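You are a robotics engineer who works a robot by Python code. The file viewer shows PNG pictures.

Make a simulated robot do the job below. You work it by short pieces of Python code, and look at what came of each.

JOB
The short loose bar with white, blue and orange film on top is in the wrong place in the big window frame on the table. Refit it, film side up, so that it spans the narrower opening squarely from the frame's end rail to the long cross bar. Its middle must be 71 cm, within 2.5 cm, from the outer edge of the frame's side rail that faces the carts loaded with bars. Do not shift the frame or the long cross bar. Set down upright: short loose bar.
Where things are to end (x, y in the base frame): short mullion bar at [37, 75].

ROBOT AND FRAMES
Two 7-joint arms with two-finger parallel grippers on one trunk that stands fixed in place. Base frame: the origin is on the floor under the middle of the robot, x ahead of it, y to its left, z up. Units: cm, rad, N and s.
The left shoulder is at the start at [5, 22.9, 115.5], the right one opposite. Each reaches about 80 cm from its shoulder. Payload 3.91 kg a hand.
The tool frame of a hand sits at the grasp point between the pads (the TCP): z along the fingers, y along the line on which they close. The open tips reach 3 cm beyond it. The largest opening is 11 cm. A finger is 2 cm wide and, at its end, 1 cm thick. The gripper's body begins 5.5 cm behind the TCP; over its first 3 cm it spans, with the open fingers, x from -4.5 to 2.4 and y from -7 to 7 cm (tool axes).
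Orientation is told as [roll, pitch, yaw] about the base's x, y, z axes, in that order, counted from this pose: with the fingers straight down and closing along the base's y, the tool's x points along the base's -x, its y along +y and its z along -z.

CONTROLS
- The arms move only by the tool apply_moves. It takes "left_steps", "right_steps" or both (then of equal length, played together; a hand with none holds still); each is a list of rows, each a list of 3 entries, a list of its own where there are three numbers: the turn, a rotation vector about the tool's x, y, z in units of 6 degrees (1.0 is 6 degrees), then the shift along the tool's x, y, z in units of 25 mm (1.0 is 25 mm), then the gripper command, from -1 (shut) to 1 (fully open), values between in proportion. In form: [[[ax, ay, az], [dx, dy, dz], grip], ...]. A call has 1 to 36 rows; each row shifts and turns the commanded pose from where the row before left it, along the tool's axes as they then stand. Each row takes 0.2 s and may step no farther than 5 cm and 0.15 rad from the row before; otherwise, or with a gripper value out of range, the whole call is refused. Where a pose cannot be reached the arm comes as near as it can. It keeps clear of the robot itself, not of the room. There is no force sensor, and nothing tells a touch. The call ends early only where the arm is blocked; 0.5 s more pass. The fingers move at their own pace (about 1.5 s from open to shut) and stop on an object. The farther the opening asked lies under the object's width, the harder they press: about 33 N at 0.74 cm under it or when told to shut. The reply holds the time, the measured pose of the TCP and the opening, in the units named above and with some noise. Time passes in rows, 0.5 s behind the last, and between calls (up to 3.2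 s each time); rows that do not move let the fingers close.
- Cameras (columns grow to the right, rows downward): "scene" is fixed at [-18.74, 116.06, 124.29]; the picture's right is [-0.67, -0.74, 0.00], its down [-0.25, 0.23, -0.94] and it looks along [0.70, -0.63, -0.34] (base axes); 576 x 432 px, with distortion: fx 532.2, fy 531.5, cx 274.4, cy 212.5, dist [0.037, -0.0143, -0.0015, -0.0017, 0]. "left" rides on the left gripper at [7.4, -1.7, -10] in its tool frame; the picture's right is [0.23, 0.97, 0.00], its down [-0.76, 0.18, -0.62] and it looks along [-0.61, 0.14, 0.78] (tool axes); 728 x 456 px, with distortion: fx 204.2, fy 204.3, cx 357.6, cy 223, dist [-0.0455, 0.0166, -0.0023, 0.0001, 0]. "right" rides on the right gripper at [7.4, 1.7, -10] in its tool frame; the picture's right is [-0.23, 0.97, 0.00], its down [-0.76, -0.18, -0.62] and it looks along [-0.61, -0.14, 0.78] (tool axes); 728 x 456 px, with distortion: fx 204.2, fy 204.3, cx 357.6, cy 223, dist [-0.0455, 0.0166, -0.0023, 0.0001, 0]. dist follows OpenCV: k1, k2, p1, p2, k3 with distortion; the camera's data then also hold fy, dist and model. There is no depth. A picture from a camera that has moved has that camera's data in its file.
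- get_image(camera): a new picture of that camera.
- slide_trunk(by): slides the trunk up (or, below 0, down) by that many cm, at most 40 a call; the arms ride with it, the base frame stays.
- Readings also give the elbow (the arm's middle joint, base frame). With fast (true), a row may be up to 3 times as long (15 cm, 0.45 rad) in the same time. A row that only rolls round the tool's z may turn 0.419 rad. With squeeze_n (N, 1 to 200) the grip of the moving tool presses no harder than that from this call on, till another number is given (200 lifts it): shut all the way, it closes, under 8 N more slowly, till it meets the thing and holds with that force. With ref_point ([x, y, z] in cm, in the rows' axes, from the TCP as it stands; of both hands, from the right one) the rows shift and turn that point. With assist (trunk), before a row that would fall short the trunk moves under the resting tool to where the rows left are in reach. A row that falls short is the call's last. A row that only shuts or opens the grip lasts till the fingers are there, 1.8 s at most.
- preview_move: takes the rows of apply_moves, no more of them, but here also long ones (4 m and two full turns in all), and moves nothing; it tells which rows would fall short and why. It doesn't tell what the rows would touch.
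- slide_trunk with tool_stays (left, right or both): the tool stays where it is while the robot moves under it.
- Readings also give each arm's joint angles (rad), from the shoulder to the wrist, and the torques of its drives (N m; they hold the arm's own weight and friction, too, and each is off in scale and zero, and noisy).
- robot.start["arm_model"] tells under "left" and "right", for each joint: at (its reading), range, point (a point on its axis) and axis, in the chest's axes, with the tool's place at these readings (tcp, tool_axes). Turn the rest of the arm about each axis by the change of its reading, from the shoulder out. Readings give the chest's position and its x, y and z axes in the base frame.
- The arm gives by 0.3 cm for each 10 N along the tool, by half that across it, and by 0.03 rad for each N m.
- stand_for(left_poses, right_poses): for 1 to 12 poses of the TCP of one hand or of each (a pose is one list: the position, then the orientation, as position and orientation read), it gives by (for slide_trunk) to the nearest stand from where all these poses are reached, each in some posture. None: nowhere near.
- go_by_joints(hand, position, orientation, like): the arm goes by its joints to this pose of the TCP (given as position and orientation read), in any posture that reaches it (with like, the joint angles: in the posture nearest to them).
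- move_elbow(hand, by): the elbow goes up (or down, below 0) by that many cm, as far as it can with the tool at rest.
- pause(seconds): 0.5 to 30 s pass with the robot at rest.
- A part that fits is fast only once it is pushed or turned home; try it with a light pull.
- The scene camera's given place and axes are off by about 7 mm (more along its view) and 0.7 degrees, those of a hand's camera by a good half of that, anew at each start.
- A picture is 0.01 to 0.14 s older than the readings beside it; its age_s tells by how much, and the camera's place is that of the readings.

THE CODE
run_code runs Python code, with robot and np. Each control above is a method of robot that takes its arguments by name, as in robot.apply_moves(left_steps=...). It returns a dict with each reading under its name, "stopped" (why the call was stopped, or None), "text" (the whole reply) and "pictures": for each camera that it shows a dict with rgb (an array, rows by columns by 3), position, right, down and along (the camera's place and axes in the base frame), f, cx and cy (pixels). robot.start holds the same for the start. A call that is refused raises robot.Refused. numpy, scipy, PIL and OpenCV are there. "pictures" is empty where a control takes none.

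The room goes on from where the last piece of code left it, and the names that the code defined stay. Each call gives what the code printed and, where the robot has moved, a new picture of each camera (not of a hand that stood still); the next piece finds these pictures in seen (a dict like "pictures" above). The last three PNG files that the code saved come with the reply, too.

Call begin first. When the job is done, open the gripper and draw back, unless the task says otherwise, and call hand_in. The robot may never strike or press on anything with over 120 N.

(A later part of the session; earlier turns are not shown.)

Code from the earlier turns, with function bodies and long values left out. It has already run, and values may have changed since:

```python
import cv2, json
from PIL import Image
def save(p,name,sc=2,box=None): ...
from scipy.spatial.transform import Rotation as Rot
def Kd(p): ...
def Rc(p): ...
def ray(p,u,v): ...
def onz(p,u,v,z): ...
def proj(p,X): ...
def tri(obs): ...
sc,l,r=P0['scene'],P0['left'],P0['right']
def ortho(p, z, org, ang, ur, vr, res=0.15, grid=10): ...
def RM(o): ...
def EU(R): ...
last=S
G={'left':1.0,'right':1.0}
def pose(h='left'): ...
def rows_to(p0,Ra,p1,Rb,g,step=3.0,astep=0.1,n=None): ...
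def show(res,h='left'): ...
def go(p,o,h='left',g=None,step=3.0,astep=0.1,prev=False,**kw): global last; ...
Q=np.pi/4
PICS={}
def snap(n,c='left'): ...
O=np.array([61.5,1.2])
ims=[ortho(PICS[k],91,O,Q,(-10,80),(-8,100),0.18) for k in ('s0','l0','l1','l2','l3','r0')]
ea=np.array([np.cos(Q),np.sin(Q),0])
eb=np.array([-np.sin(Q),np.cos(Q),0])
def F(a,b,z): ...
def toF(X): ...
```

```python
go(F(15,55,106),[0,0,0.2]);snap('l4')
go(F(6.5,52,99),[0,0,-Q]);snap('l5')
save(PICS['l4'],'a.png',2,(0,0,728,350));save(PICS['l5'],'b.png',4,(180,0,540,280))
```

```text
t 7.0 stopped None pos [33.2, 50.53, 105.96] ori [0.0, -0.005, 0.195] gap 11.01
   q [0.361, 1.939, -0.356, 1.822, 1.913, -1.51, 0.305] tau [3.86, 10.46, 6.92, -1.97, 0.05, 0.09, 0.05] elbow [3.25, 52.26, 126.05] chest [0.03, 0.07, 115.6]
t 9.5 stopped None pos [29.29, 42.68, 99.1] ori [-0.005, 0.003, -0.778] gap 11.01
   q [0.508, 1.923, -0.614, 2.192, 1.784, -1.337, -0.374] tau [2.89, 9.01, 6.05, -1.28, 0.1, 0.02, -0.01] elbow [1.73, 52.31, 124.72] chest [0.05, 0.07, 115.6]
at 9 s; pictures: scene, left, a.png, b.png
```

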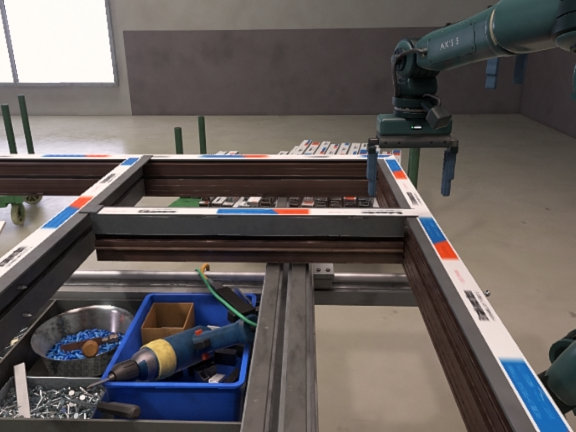

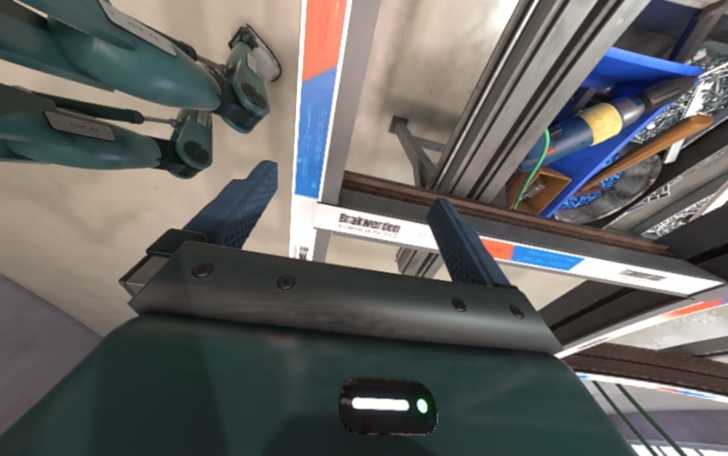

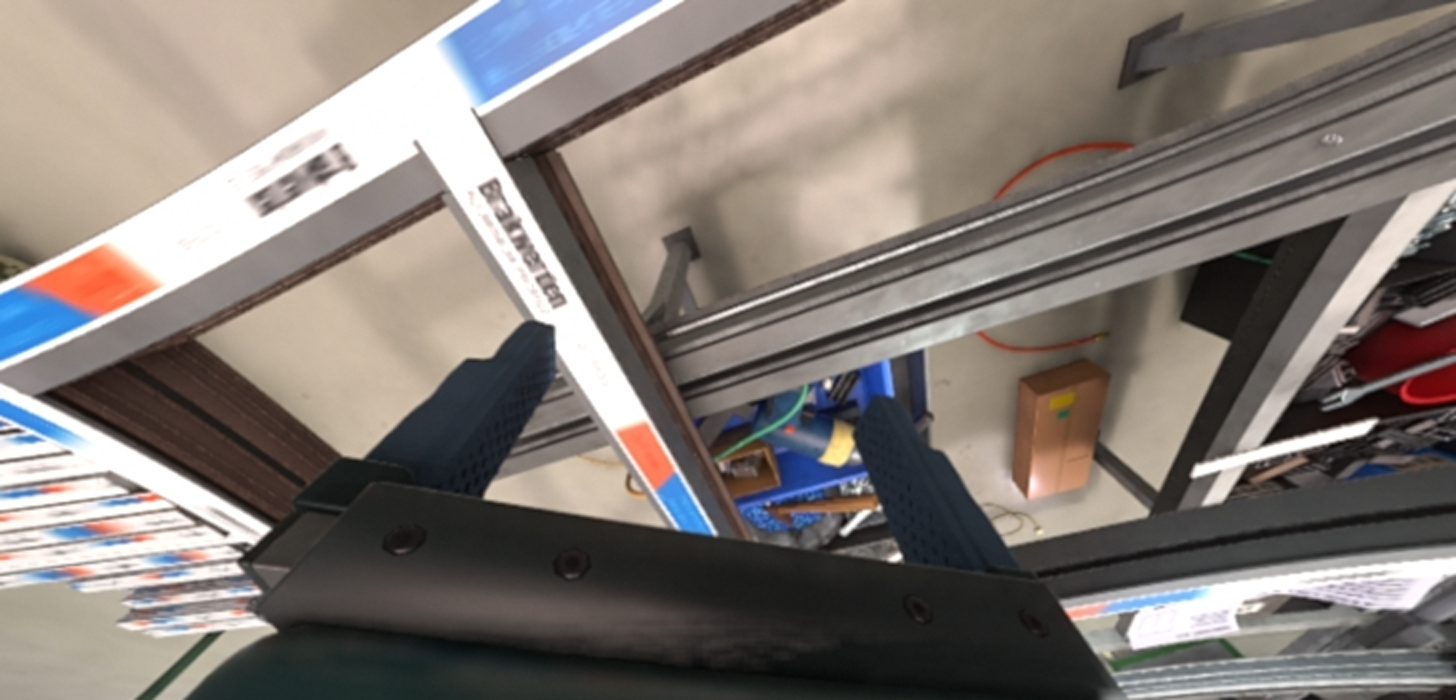

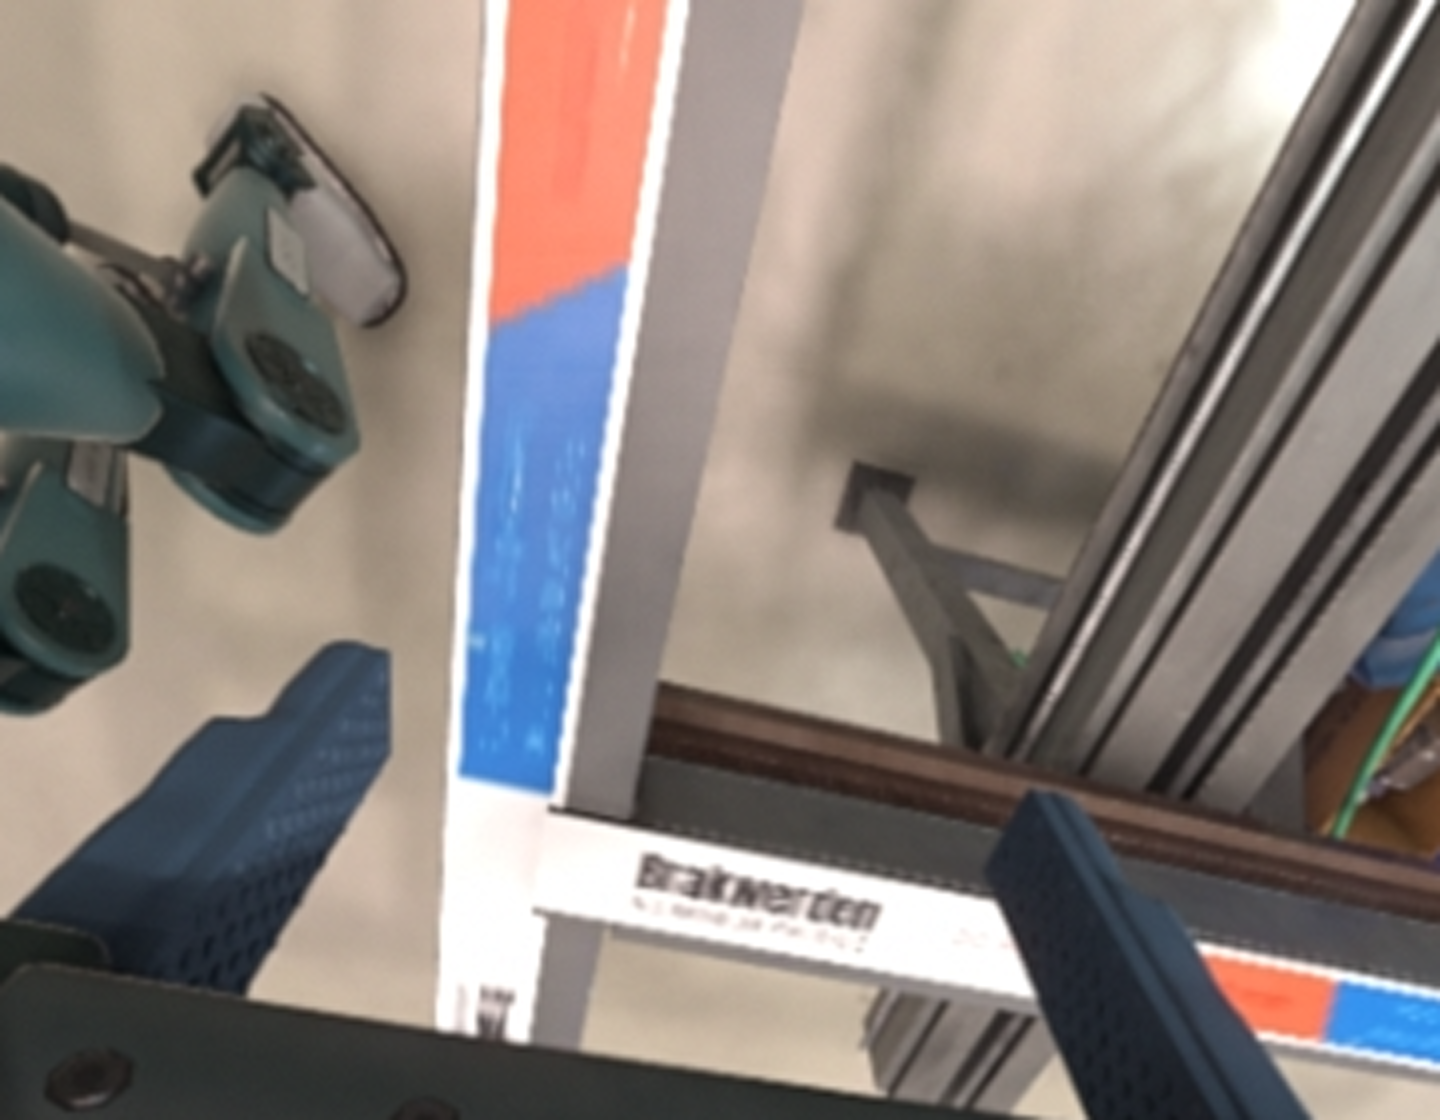

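```python
go(F(7.2,54,97),[0,0,-Q]);snap('l6')
go(F(8.2,54,97),[0,0,-Q]);snap('l7')
for k in('l5','l6','l7'):print(toF(PICS[k]['position']))
a_=cv2.resize(PICS['l6']['rgb'][130:270,270:410],None,fx=6,fy=6,interpolation=cv2.INTER_CUBIC)
b_=cv2.resize(PICS['l7']['rgb'][130:270,270:410],None,fx=6,fy=6,interpolation=cv2.INTER_CUBIC)
Image.fromarray(np.hstack([a_,b_])).save('a.png')
ims=[ortho(PICS[k],91,O,Q,(-3,17),(35,65),0.05,grid=2) for k in ('l4','l5','l6','l7')]
Image.fromarray(np.hstack(ims)).save('b.png')
```

```text
t 10.3 stopped None pos [28.43, 44.28, 97.04] ori [0.001, 0.003, -0.788] gap 11.01
   q [0.515, 1.965, -0.737, 2.18, 1.754, -1.232, -0.445] tau [3.46, 9.93, 5.76, -0.86, 0.0, 0.19, 0.05] elbow [0.82, 52.07, 125.62] chest [0.05, 0.06, 115.6]
t 10.9 stopped None pos [29.0, 45.14, 96.9] ori [0.003, -0.006, -0.789] gap 11.01
   q [0.513, 1.951, -0.733, 2.142, 1.761, -1.237, -0.475] tau [3.45, 9.62, 5.95, -0.63, 0.02, 0.17, 0.0] elbow [1.18, 52.33, 125.37] chest [0.04, 0.07, 115.6]
[  4.81  59.38 109.23]
[  5.45  61.21 106.96]
[  6.64  61.43 106.94]
at 11 s; pictures: scene, left, a.png, b.png
```

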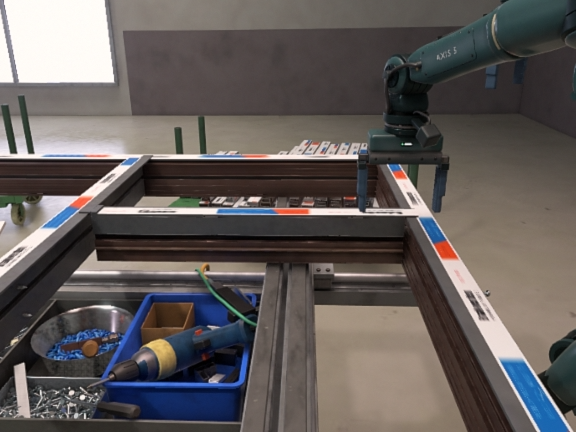

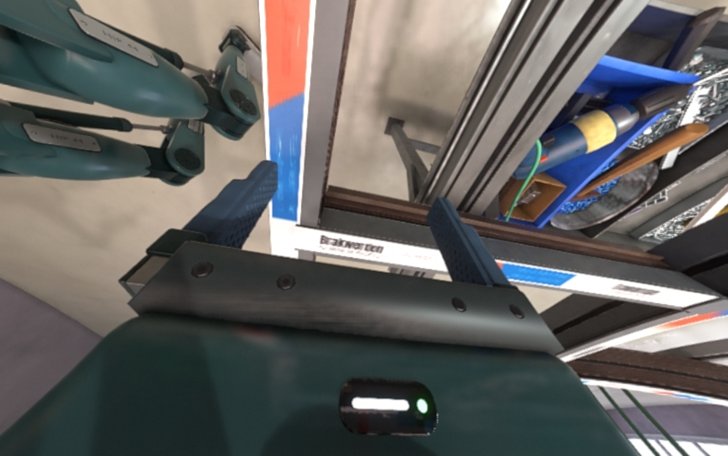

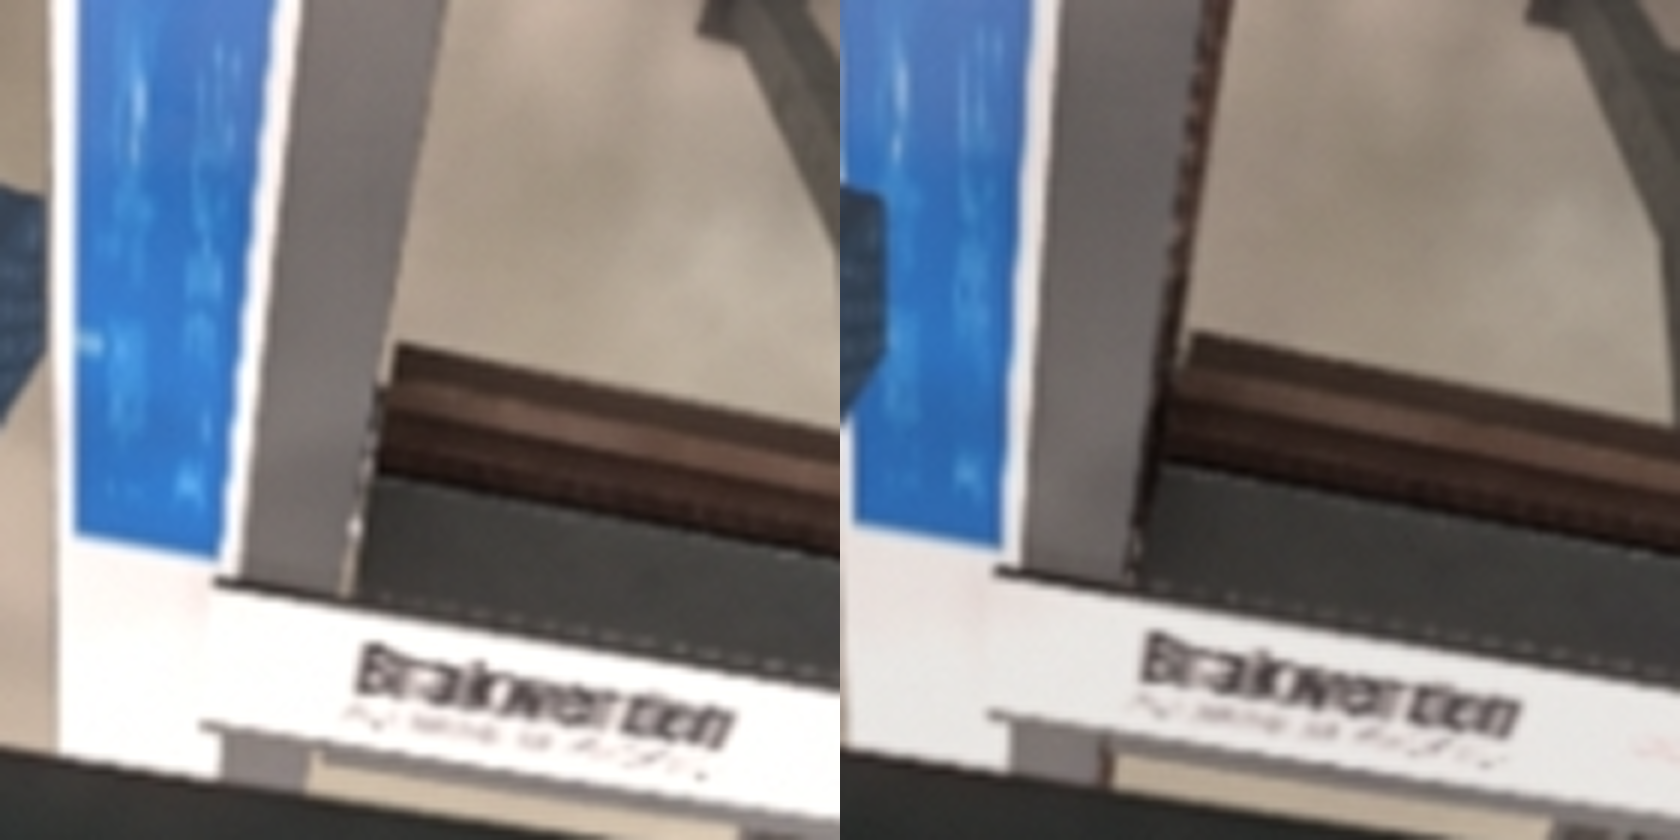

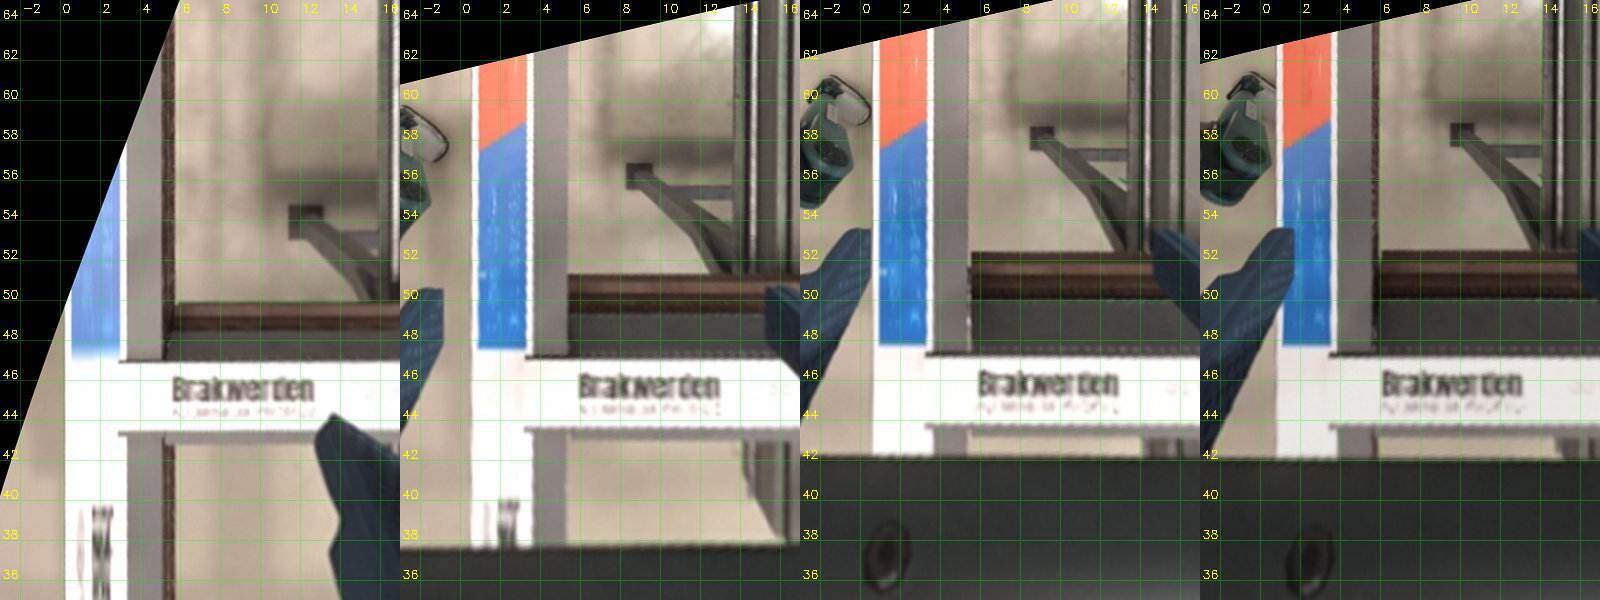

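```python
go(F(7.2,54,99),[0,0,-Q])
for b_ in (12,22,32,66,78): 
    go(F(7.2,b_,99),[0,0,-Q],prev=True)
```

```text
t 11.6 stopped None pos [28.41, 44.58, 99.09] ori [-0.006, 0.002, -0.778] gap 11.01
   q [0.541, 1.99, -0.695, 2.169, 1.815, -1.288, -0.463] tau [2.61, 8.89, 6.25, -1.05, 0.16, 0.04, 0.0] elbow [0.25, 52.05, 126.26] chest [0.05, 0.08, 115.59]
every row is in reach
every row is in reach
every row is in reach
every row is in reach
every row is in reach
at 12 s; pictures: scene, left
```

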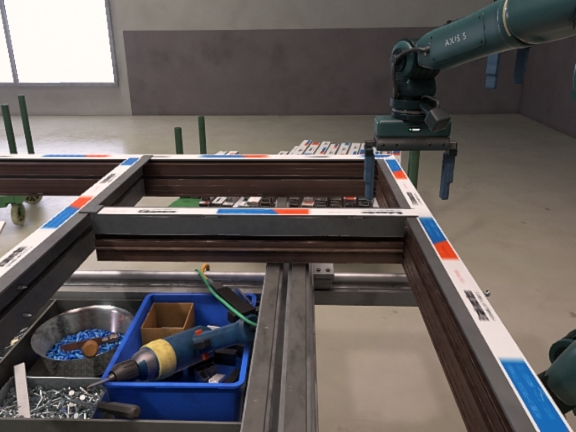

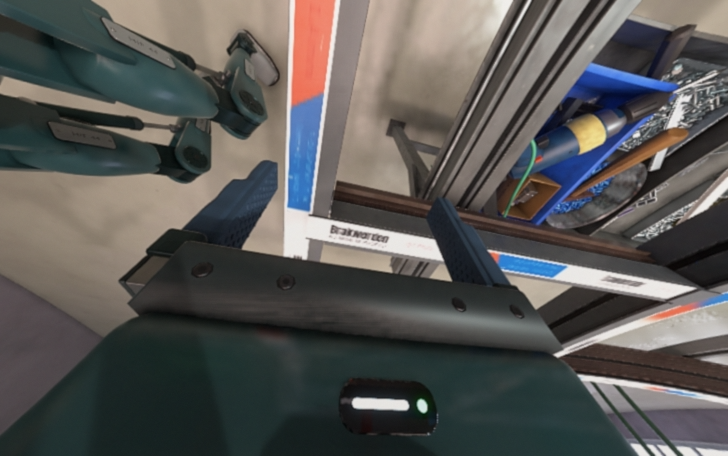

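```python
def snapavg(n,c='left',k=4):
    ps=[robot.get_image(camera=c) for _ in range(k)]
    P=[x['pictures'][c] for x in ps]
    p=dict(P[-1]);p['rgb']=np.mean([x['rgb'] for x in P],0).round().astype(np.uint8)
    p['position']=np.mean([x['position'] for x in P],0)
    Rm=Rot.from_matrix(np.array([Rc(x) for x in P])).mean().as_matrix()
    p['right'],p['down'],p['along']=Rm
    p['sd']=np.std([x['position'] for x in P],0)
    PICS[n]=p;return p
x=robot.get_image(camera='left');print(x['text'])
p=snapavg('m54');print(p['sd'],toF(p['position']))
def rel(dF,h='left',g=None,step=3.0,hold=0,**kw):
    # pure shift in frame axes, relative to commanded pose
    global last
    if g is not None: G[h]=g
    p0,Ra=pose(h);d=dF[0]*ea+dF[1]*eb+np.array([0,0,dF[2]])
    rows=rows_to(p0,Ra,p0+d,Ra,G[h],step)+[[[0,0,0],[0,0,0],G[h]]]*hold
    last=robot.apply_moves(**{h+'_steps':rows},**kw);show(last,h);print('   F',toF(last[h+'_position']));return last
for db,n in ((24,'m78'),(-12,'m66'),(-24,'m42'),(-12,'m30'),(-14,'m16')):
    rel([0,db,0],hold=2);p=snapavg(n);print(p['sd'],toF(p['position']))
ims=[ortho(PICS[k],91,O,Q,(-4,12),(-5,90),0.08,grid=2) for k in ('m16','m30','m42','m54','m66','m78')]
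Image.fromarray(np.hstack(ims)).save('b.png')
```

```text
taken
[0. 0. 0.] [  5.51  61.34 109.29]
t 13.8 stopped None pos [11.37, 61.71, 99.21] ori [-0.007, 0.0, -0.78] gap 11.01
   q [0.867, 2.391, -1.372, 1.871, 1.986, -1.157, -1.337] tau [-2.56, 8.04, 6.26, -1.76, -0.03, 0.22, 0.04] elbow [-11.05, 45.72, 129.72] chest [0.06, 0.06, 115.6]
   F [ 7.34 78.23 99.21]
[0. 0. 0.] [  5.59  85.46 109.27]
t 15.2 stopped None pos [19.94, 52.94, 98.9] ori [-0.007, 0.002, -0.78] gap 11.01
   q [0.738, 2.276, -1.112, 2.103, 1.918, -1.145, -0.906] tau [0.45, 8.82, 5.33, -1.66, 0.13, 0.21, -0.07] elbow [-6.76, 47.62, 129.83] chest [0.03, 0.07, 115.6]
   F [ 7.2  65.97 98.9 ]
[0. 0. 0.] [  5.58  73.25 109.21]
t 17.3 stopped None pos [37.09, 36.04, 98.97] ori [-0.006, 0.005, -0.776] gap 11.01
   q [0.712, 1.229, -0.475, 2.056, 1.466, -1.927, -0.117] tau [6.69, 7.44, 6.36, 1.23, 0.08, 0.2, -0.01] elbow [13.72, 51.81, 107.98] chest [-0.09, 0.08, 115.28]
   F [ 7.38 41.9  98.97]
[0. 0. 0.] [  5.66  49.27 109.2 ]
t 18.6 stopped None pos [45.37, 27.61, 99.16] ori [-0.01, 0.004, -0.779] gap 11.01
   q [1.225, 0.93, -1.026, 1.803, 1.433, -1.874, 0.017] tau [10.4, 3.35, 6.98, 1.27, -0.01, 0.16, -0.01] elbow [24.28, 46.61, 109.74] chest [-0.08, 0.09, 115.29]
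   F [ 7.27 30.08 99.16]
[0. 0. 0.] [  5.57  37.17 109.13]
t 20.1 stopped None pos [55.26, 17.87, 99.07] ori [-0.008, 0.004, -0.779] gap 11.01
   q [1.41, 0.511, -1.218, 1.312, 1.368, -1.799, -0.024] tau [13.46, 1.37, 6.71, 1.72, 0.02, 0.21, 0.04] elbow [32.59, 36.56, 112.16] chest [-0.02, 0.08, 115.67]
   F [ 7.38 16.2  99.07]
[0. 0. 0.] [  5.57  23.41 109.32]
at 20 s; pictures: scene, left, b.png
```

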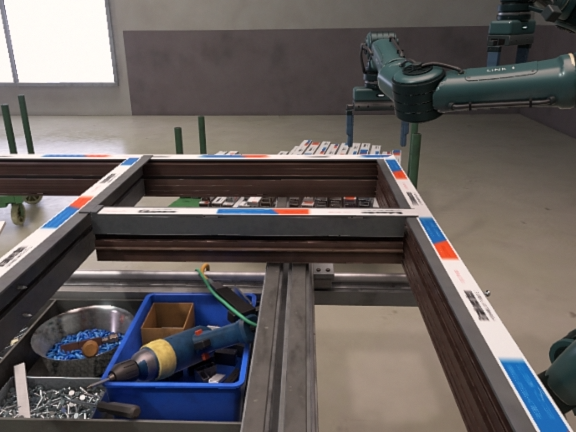

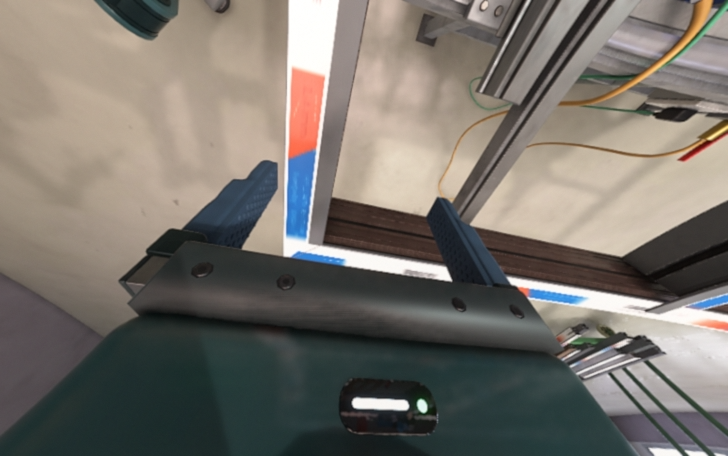

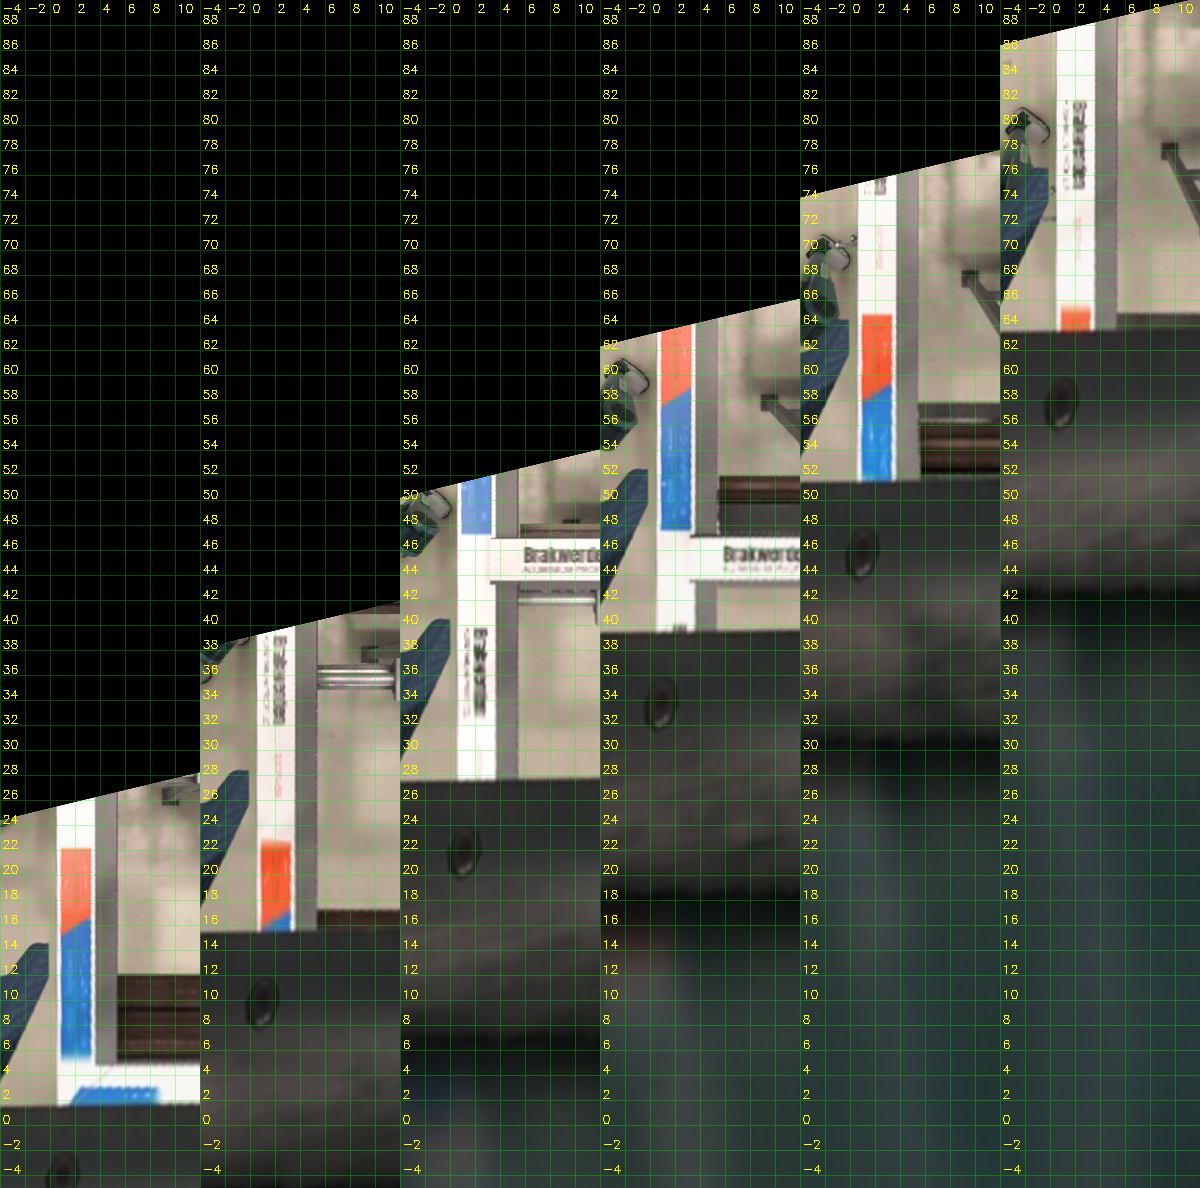

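```python
rel([0,-9,0],hold=2);snapavg('m7')
from scipy.ndimage import map_coordinates, gaussian_filter1d
def prof(p,pts):
    uv=proj(p,pts);g=np.asarray(p['rgb'],float).mean(2)
    return map_coordinates(g,[uv[...,1],uv[...,0]],order=3,mode='nearest')
def edge_a(p,a0,a1,b0,b1,z,sign):
    A=np.arange(a0,a1,0.01);B=np.linspace(b0,b1,25)
    pr=prof(p,np.array([[F(a,b,z) for a in A] for b in B])).mean(0)
    d=gaussian_filter1d(pr,4,order=1)*sign;return round(A[np.argmax(d)],2)
def edge_b(p,b0,b1,a0,a1,z,sign):
    B=np.arange(b0,b1,0.01);A=np.linspace(a0,a1,25)
    pr=prof(p,np.array([[F(a,b,z) for b in B] for a in A])).mean(0)
    d=gaussian_filter1d(pr,4,order=1)*sign;return round(B[np.argmax(d)],2)
for k in ('m7','m16','m30','m42','m54','m66','m78'):
    c=toF(PICS[k]['position']);b0,b1=(c[1]-4,c[1]+1) if k!='m42' else (c[1]-0.5,c[1]+2)
    print(k,c,[edge_a(PICS[k],*x,b0,b1,91,s) for x,s in (((0,1.2),1),((3,4.2),-1),((4.6,6),1))])
ims=[ortho(PICS[k],91,O,Q,(-4,30),(-8,25),0.05,grid=2) for k in ('m7','m16')]
Image.fromarray(np.hstack(ims)).save('b.png')
```

```text
t 21.4 stopped None pos [61.47, 11.43, 99.15] ori [-0.008, 0.004, -0.779] gap 11.01
   q [1.492, 0.164, -1.248, 0.78, 1.3, -1.737, -0.199] tau [15.44, 0.88, 5.07, 1.95, -0.01, 0.18, 0.04] elbow [35.82, 26.12, 113.94] chest [-0.01, 0.08, 115.67]
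   F [ 7.21  7.25 99.15]
m7 [  5.58  14.39 109.28] [np.float64(0.62), np.float64(3.67), np.float64(5.46)]
m16 [  5.57  23.41 109.32] [np.float64(0.51), np.float64(3.57), np.float64(5.39)]
m30 [  5.57  37.17 109.13] [np.float64(0.53), np.float64(3.57), np.float64(5.38)]
m42 [  5.66  49.27 109.2 ] [np.float64(0.55), np.float64(3.61), np.float64(5.45)]
m54 [  5.51  61.34 109.29] [np.float64(0.53), np.float64(3.6), np.float64(5.39)]
m66 [  5.58  73.25 109.21] [np.float64(0.6), np.float64(3.67), np.float64(5.46)]
m78 [  5.59  85.46 109.27] [np.float64(0.51), np.float64(3.56), np.float64(5.38)]
at 21 s; pictures: scene, left, b.png
```

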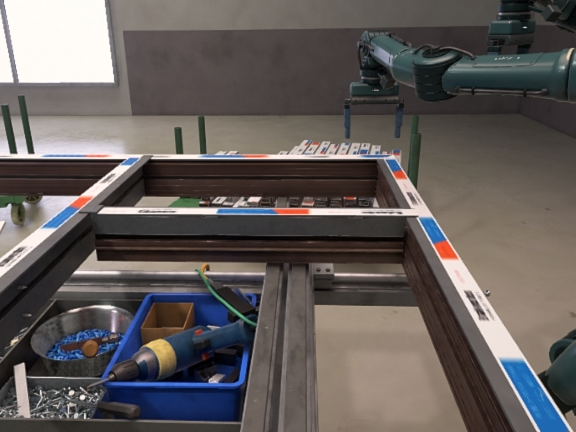

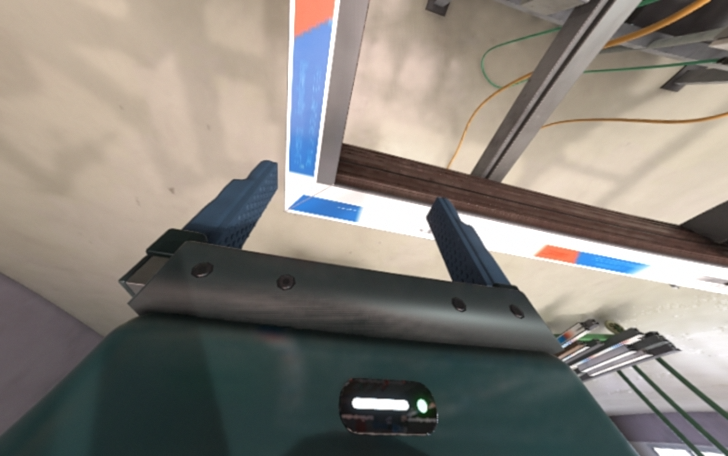

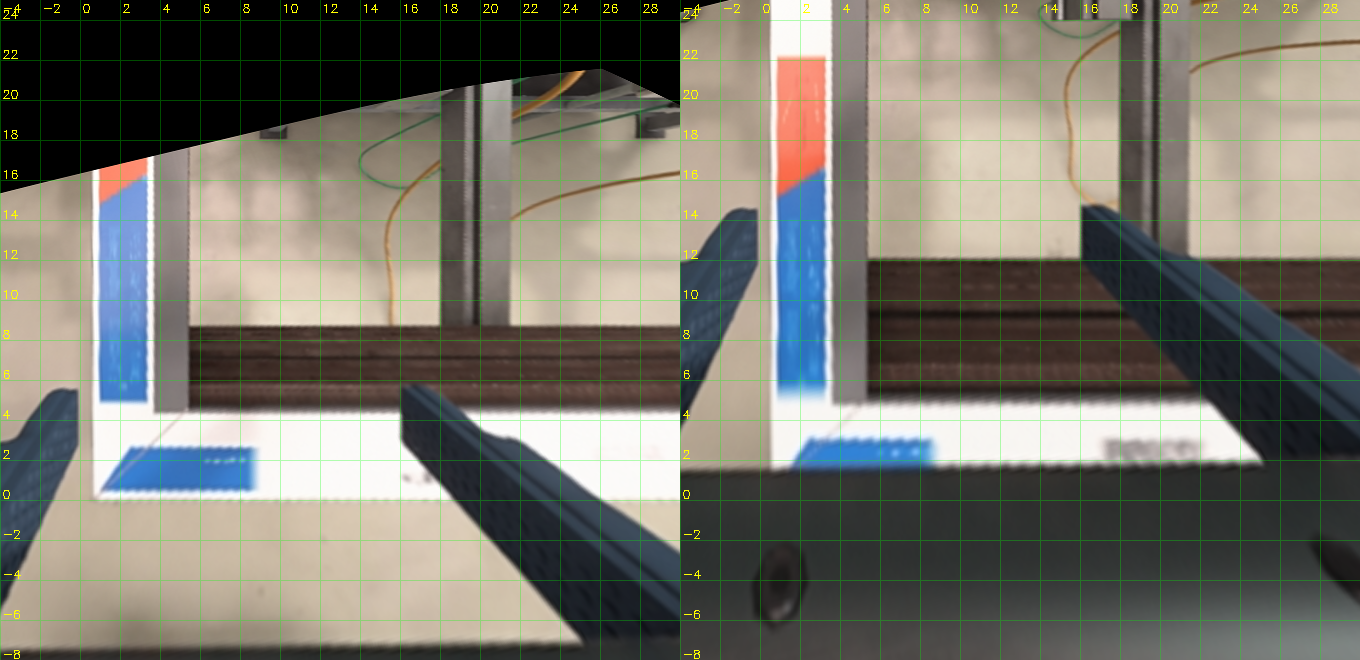

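```python
go(F(7,40,104),[0,0,-Q*0.6])
go(F(22,50,104),[0,np.radians(-15),Q]);snapavg('n1',k=2)
go(F(42,55,100),[0,np.radians(-40),Q],prev=True)
```

```text
t 24.3 stopped None pos [38.11, 34.44, 103.84] ori [0.003, -0.005, -0.472] gap 11.01
   q [1.374, 1.295, -1.114, 2.028, 1.639, -1.829, 0.258] tau [7.65, 2.66, 6.35, 0.0, 0.16, 0.0, 0.02] elbow [15.34, 52.2, 114.99] chest [0.01, -0.02, 116.0]
t 27.3 stopped None pos [41.88, 52.09, 103.88] ori [0.001, -0.262, 0.784] gap 11.01
   q [1.293, 1.484, -1.075, 1.726, 1.358, -1.651, 0.988] tau [6.16, 4.25, 6.9, 0.76, -0.17, 0.31, 0.05] elbow [9.67, 53.38, 115.79] chest [-0.03, -0.01, 116.0]
every row is in reach
at 27 s; pictures: scene, left
```

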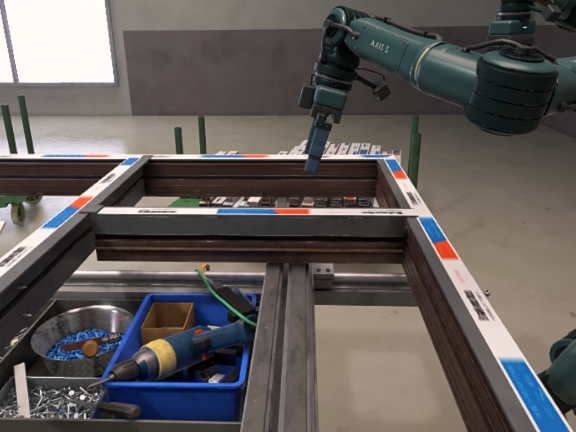

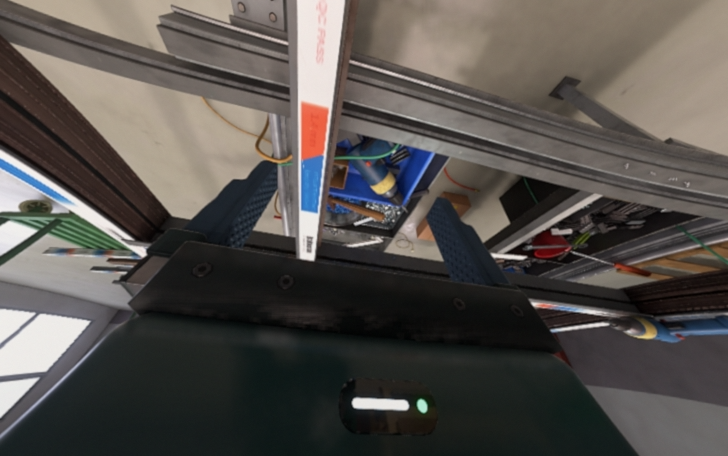

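```python
go(F(44,53,100),[0,np.radians(-40),Q]);snapavg('n2',k=4)
go(F(44,62,100),[0,np.radians(-40),Q]);snapavg('n3',k=4)
save(PICS['n2'],'a.png',4,(200,40,560,260));save(PICS['n3'],'b.png',4,(200,40,560,260))
```

```text
t 29.4 stopped None pos [55.14, 69.61, 100.21] ori [0.009, -0.692, 0.779] gap 11.01
   q [1.283, 1.166, -1.126, 0.913, 1.005, -1.049, 0.585] tau [9.73, 4.93, 5.7, 1.94, -0.28, 0.7, 0.05] elbow [18.4, 51.01, 113.02] chest [-0.11, 0.04, 116.11]
t 30.6 stopped None pos [48.69, 76.2, 100.01] ori [-0.003, -0.704, 0.788] gap 11.01
   q [1.232, 1.326, -1.101, 0.89, 1.168, -0.967, 0.4] tau [8.0, 5.17, 5.77, 0.8, -0.1, 0.68, 0.02] elbow [14.27, 52.57, 113.13] chest [-0.01, 0.07, 115.34]
at 31 s; pictures: scene, left, a.png, b.png
```

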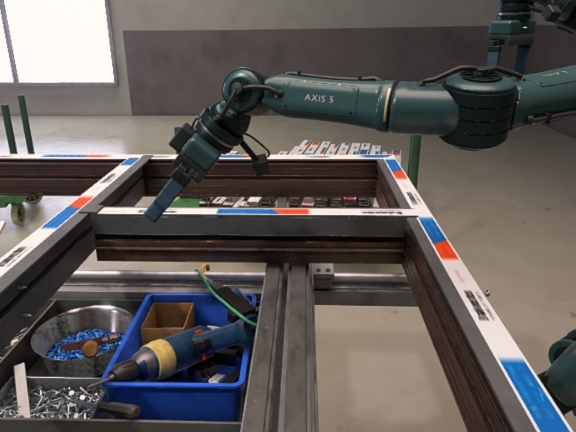

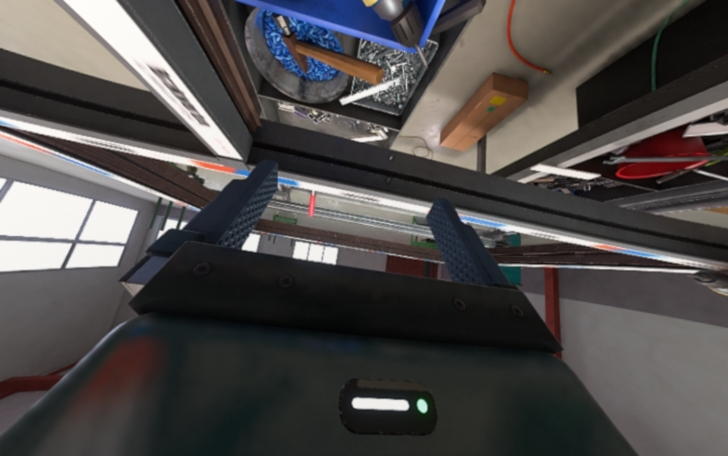

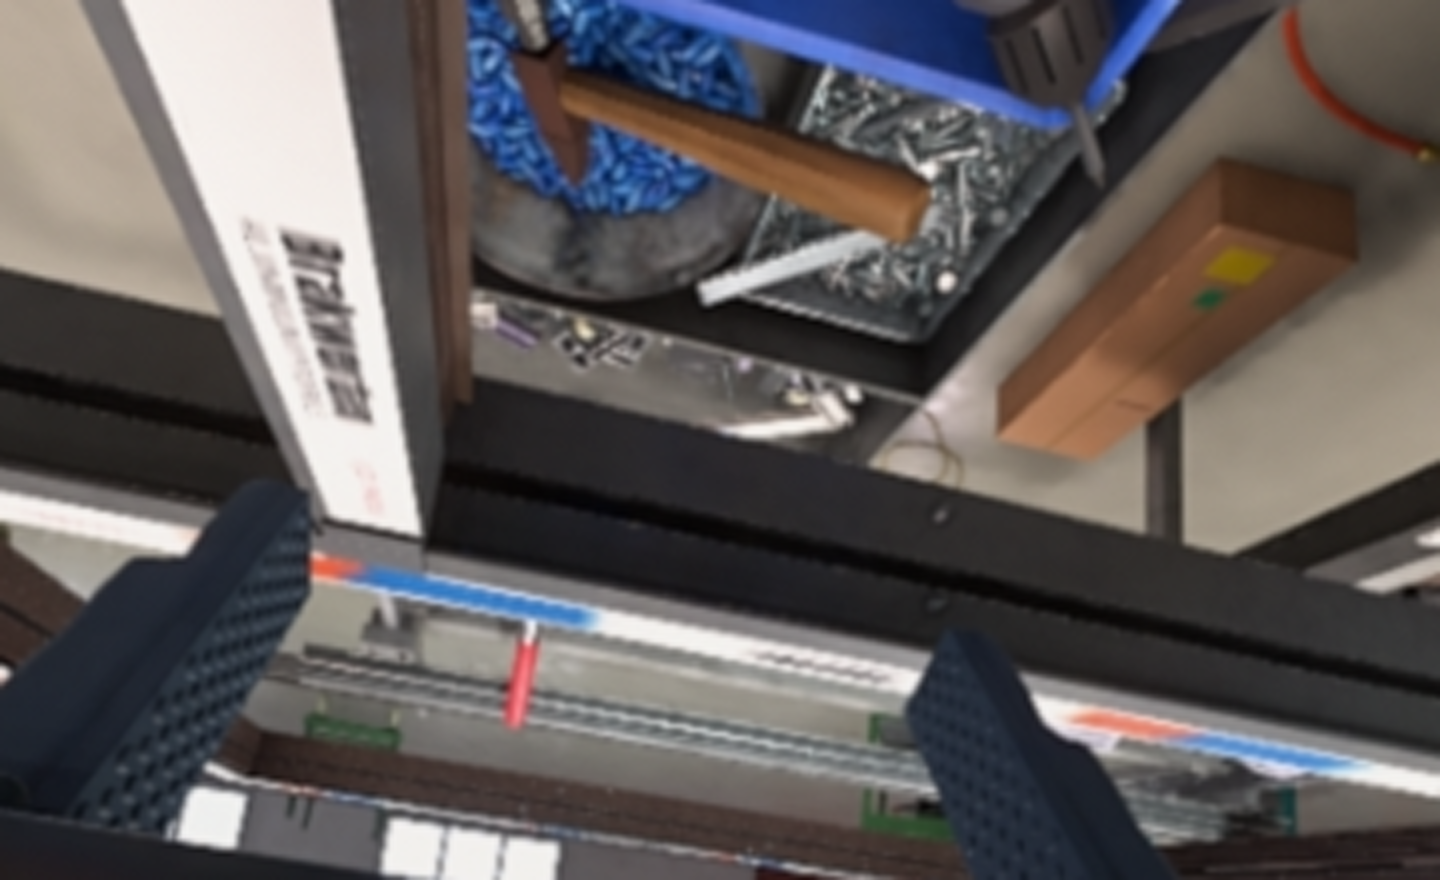

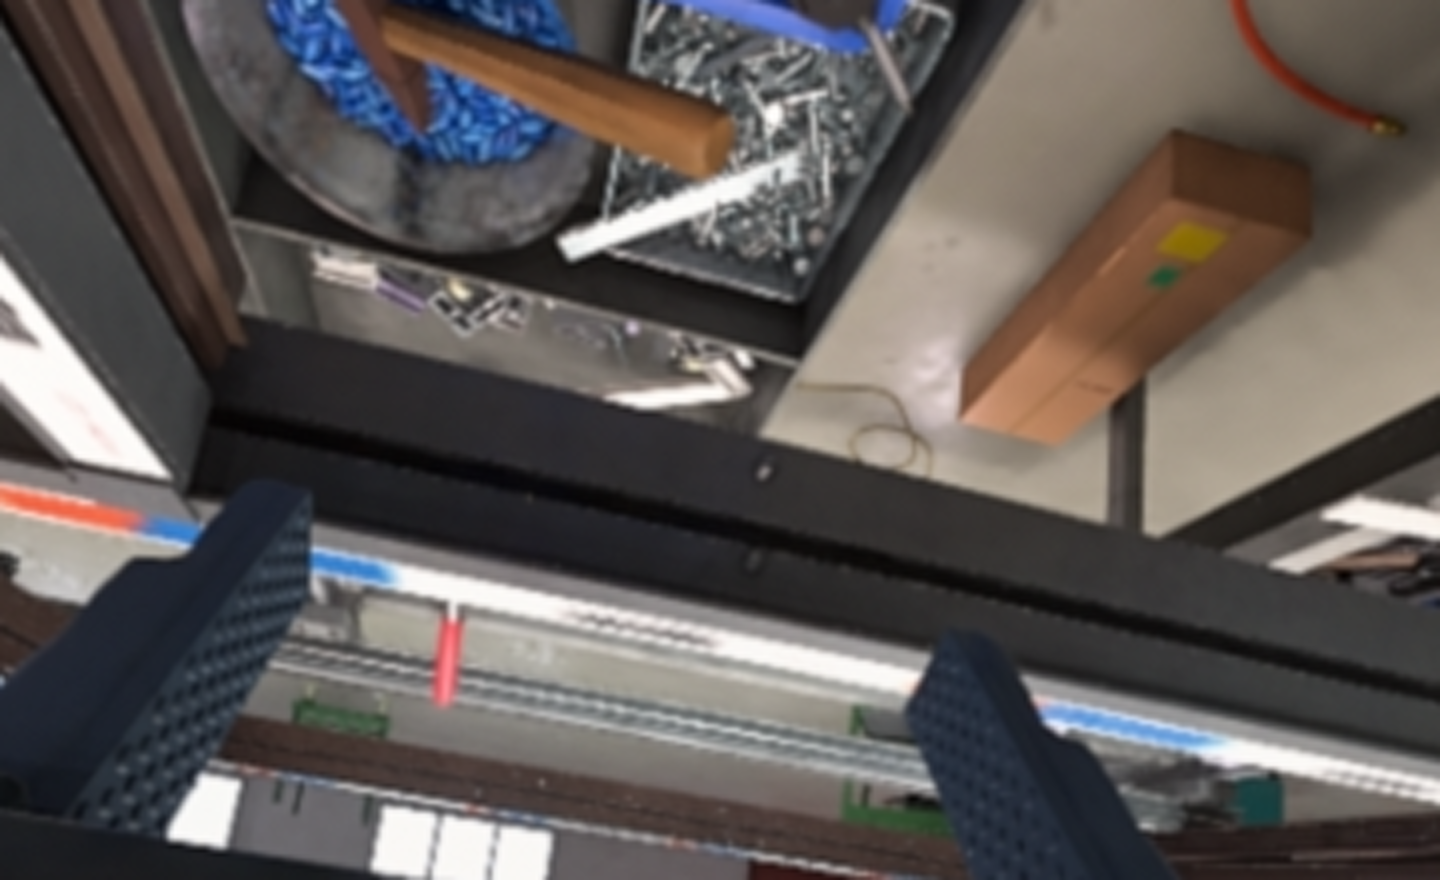

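```python
from scipy.optimize import least_squares
def corr(p,m):
    q=dict(p);R=Rc(p);q['position']=np.array(p['position'])+R.T@m[:3]
    R2=Rot.from_rotvec(m[3:6]).as_matrix()@R;q['right'],q['down'],q['along']=R2;return q
# gripper mask in left picture
mask=np.ones((456,728),np.uint8)
cv2.fillPoly(mask,[np.array([(0,456),(100,330),(115,278),(150,228),(178,222),(228,175),(262,155),(284,158),(284,195),(250,245),(445,268),(422,215),(430,192),(450,192),(478,222),(512,280),(530,288),(566,345),(690,456)])],0)
par=dict(a0=0.45,a1=3.55,a2=5.4,zr=90.2,b0=-0.6,b1=4.0,bb0=43.2,bb1=46.8,zb=90.5,c0=65.5,c1=68.5,zc=90.4,th=0.,thb=0.,thc=0.)
names=list(par)
def lines(P):
    t=P['th']
    def L(a,b,z,t): return F(a*np.cos(t)-b*np.sin(t),a*np.sin(t)+b*np.cos(t),z)
    return {
    'a0':(lambda s:L(P['a0'],s,P['zr'],t),ea,1,[(6,68),(73,95)]),
    'a1':(lambda s:L(P['a1'],s,P['zr'],t),ea,-1,[(6,41),(49,95)]),
    'b0':(lambda s:L(s,P['b0'],P['zr'],t),eb,1,[(3,40)]),
    'b1':(lambda s:L(s,P['b1'],P['zr'],t),eb,-1,[(7,58)]),
    'bb0':(lambda s:F(s,P['bb0']+(s-34)*P['thb'],P['zb']),eb,1,[(7,60)]),
    'bb1':(lambda s:F(s,P['bb1']+(s-34)*P['thb'],P['zb']),eb,-1,[(7,60)]),
    'c0':(lambda s:F(P['c0']-(s-57)*P['thc'],s,P['zc']),ea,1,[(14,35),(56,78)]),
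    }
keys=['l0','l1','l2','l3','l4','l5','l6','l7','m7','m16','m30','m42','m54','m66','m78','n1','n2','n3']
def detect(P,m,w):
    obs=[]
    for k in keys:
        p=corr(PICS[k],m);g=np.asarray(p['rgb'],float).min(2)
        for ln,(fn,nv,sg,rngs) in lines(P).items():
            for r0,r1 in rngs:
                for s in np.arange(r0,r1,1.0):
                    X=fn(s);u0=proj(p,X);u1=proj(p,fn(s+0.1));un=proj(p,X+0.1*nv)
                    if not(8<u0[0]<720 and 8<u0[1]<448) or not mask[int(u0[1]),int(u0[0])]:continue
                    t=(u1-u0);t/=np.linalg.norm(t);n=np.array([-t[1],t[0]]);n*=np.sign(n@(un-u0))
                    d=np.arange(-w,w+.01,0.1);pts=u0+d[:,None]*n
                    pr=np.mean([map_coordinates(g,[(pts+j*t)[:,1],(pts+j*t)[:,0]],order=1,mode='nearest') for j in(-2,-1,0,1,2)],0)
                    dd=gaussian_filter1d(pr,5,order=1)*sg;i=np.argmax(dd)
                    # demand white on the film side
                    side=pr[min(len(pr)-1,max(0,i+sg*15))]
                    if dd[i]>2 and 5<i<len(d)-6 and side>195:obs.append((k,ln,s,pts[i],n))
    return obs
def resid(x,obs):
    P=dict(zip(names,x[6:]));m=x[:6];Ls=lines(P);out=[]
    for k in keys:
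        ob=[o for o in obs if o[0]==k]
        if not ob:continue
        p=corr(PICS[k],m);uv=proj(p,np.array([Ls[o[1]][0](o[2]) for o in ob]))
        out+=list(np.sum((uv-np.array([o[3] for o in ob]))*np.array([o[4] for o in ob]),1))
    return np.array(out+list(m[:3]/0.3)+list(m[3:]/0.005)+[(P['zc']-P['zr']-0.2)/0.1,(P['a2']-5.4),(P['c1']-68.5)])
x=np.r_[np.zeros(6),[par[n] for n in names]]
for w in (7,4,3):
    obs=detect(dict(zip(names,x[6:])),x[:6],w)
    s_=least_squares(resid,x,args=(obs,),loss='soft_l1',f_scale=0.5,x_scale='jac',max_nfev=25);x=s_.x
    print(len(obs),np.median(abs(s_.fun)),x[:3],np.degrees(x[3:6]),{n:round(float(v),4) for n,v in zip(names,x[6:])})
from collections import Counter
print(Counter(o[1] for o in obs))
M=x[:6];PF=dict(zip(names,x[6:]))
```

```text
1737 0.3000149771102032 [-0.07  0.03  0.38] [0.2  0.03 0.03] {'a0': 0.3281, 'a1': 3.503, 'a2': 5.4, 'zr': 89.9667, 'b0': -0.933, 'b1': 3.6783, 'bb0': 43.0112, 'bb1': 46.4796, 'zb': 90.3884, 'c0': 65.7536, 'c1': 68.5, 'zc': 90.569, 'th': -0.0005, 'thb': -0.0025, 'thc': 0.0014}
1786 0.28952841730096546 [-0.05 -0.02  0.43] [0.26 0.03 0.05] {'a0': 0.3532, 'a1': 3.5267, 'a2': 5.4, 'zr': 89.9238, 'b0': -0.9324, 'b1': 3.6777, 'bb0': 43.0402, 'bb1': 46.4983, 'zb': 90.3756, 'c0': 65.8312, 'c1': 68.5, 'zc': 90.5269, 'th': -0.0005, 'thb': -0.0022, 'thc': 0.0024}
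1780 0.2790940373309734 [ 0.   -0.03  0.45] [0.35 0.06 0.09] {'a0': 0.4181, 'a1': 3.5881, 'a2': 5.4, 'zr': 89.951, 'b0': -0.925, 'b1': 3.6898, 'bb0': 43.1207, 'bb1': 46.5499, 'zb': 90.4504, 'c0': 66.1793, 'c1': 68.5, 'zc': 90.4326, 'th': -0.0003, 'thb': -0.0013, 'thc': 0.0037}
Counter({'bb1': 423, 'bb0': 378, 'a1': 271, 'a0': 248, 'c0': 240, 'b1': 170, 'b0': 50})
at 31 s; pictures: none, as the robot has not moved
```

```python
C=lambda k:corr(PICS[k],M)
ims=[ortho(C(k),90.4,O,Q,(0,72),(38,52),0.05,grid=2) for k in ('l1','n1','l2','n2','m42')]
Image.fromarray(np.vstack(ims)).save('a.png')
def t2(obs):
    X,e=tri(obs);return toF(X),e
z4=lambda k,u,v:(C(k),200+(u+.5)/4-.5,40+(v+.5)/4-.5)
print('screw lo',t2([z4('n2',940,513),z4('n3',765,468)]))
print('screw up',t2([z4('n2',937,602),z4('n3',755,560)]))
print('film end corner',t2([z4('n2',421,536),z4('n3',170,478)]))
print('lip end corner',t2([z4('n2',424,566),z4('n3',195,522)]))
print('red thing',t2([z4('n2',515,725),z4('n3',443,703)]),t2([z4('n2',531,625),z4('n3',453,607)]))
```

```text
screw lo (array([66.08, 69.66, 82.25]), [0.03, 0.03])
screw up (array([65.95, 69.71, 86.94]), [0.03, 0.03])
film end corner (array([62.49, 46.45, 90.37]), [0.03, 0.03])
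lip end corner (array([65.61, 46.37, 90.54]), [0.14, 0.14])
red thing (array([134.26,  51.41,  82.56]), [0.06, 0.06]) (array([123.69,  51.23,  73.1 ]), [0.3, 0.3])
at 31 s; pictures: a.png
```

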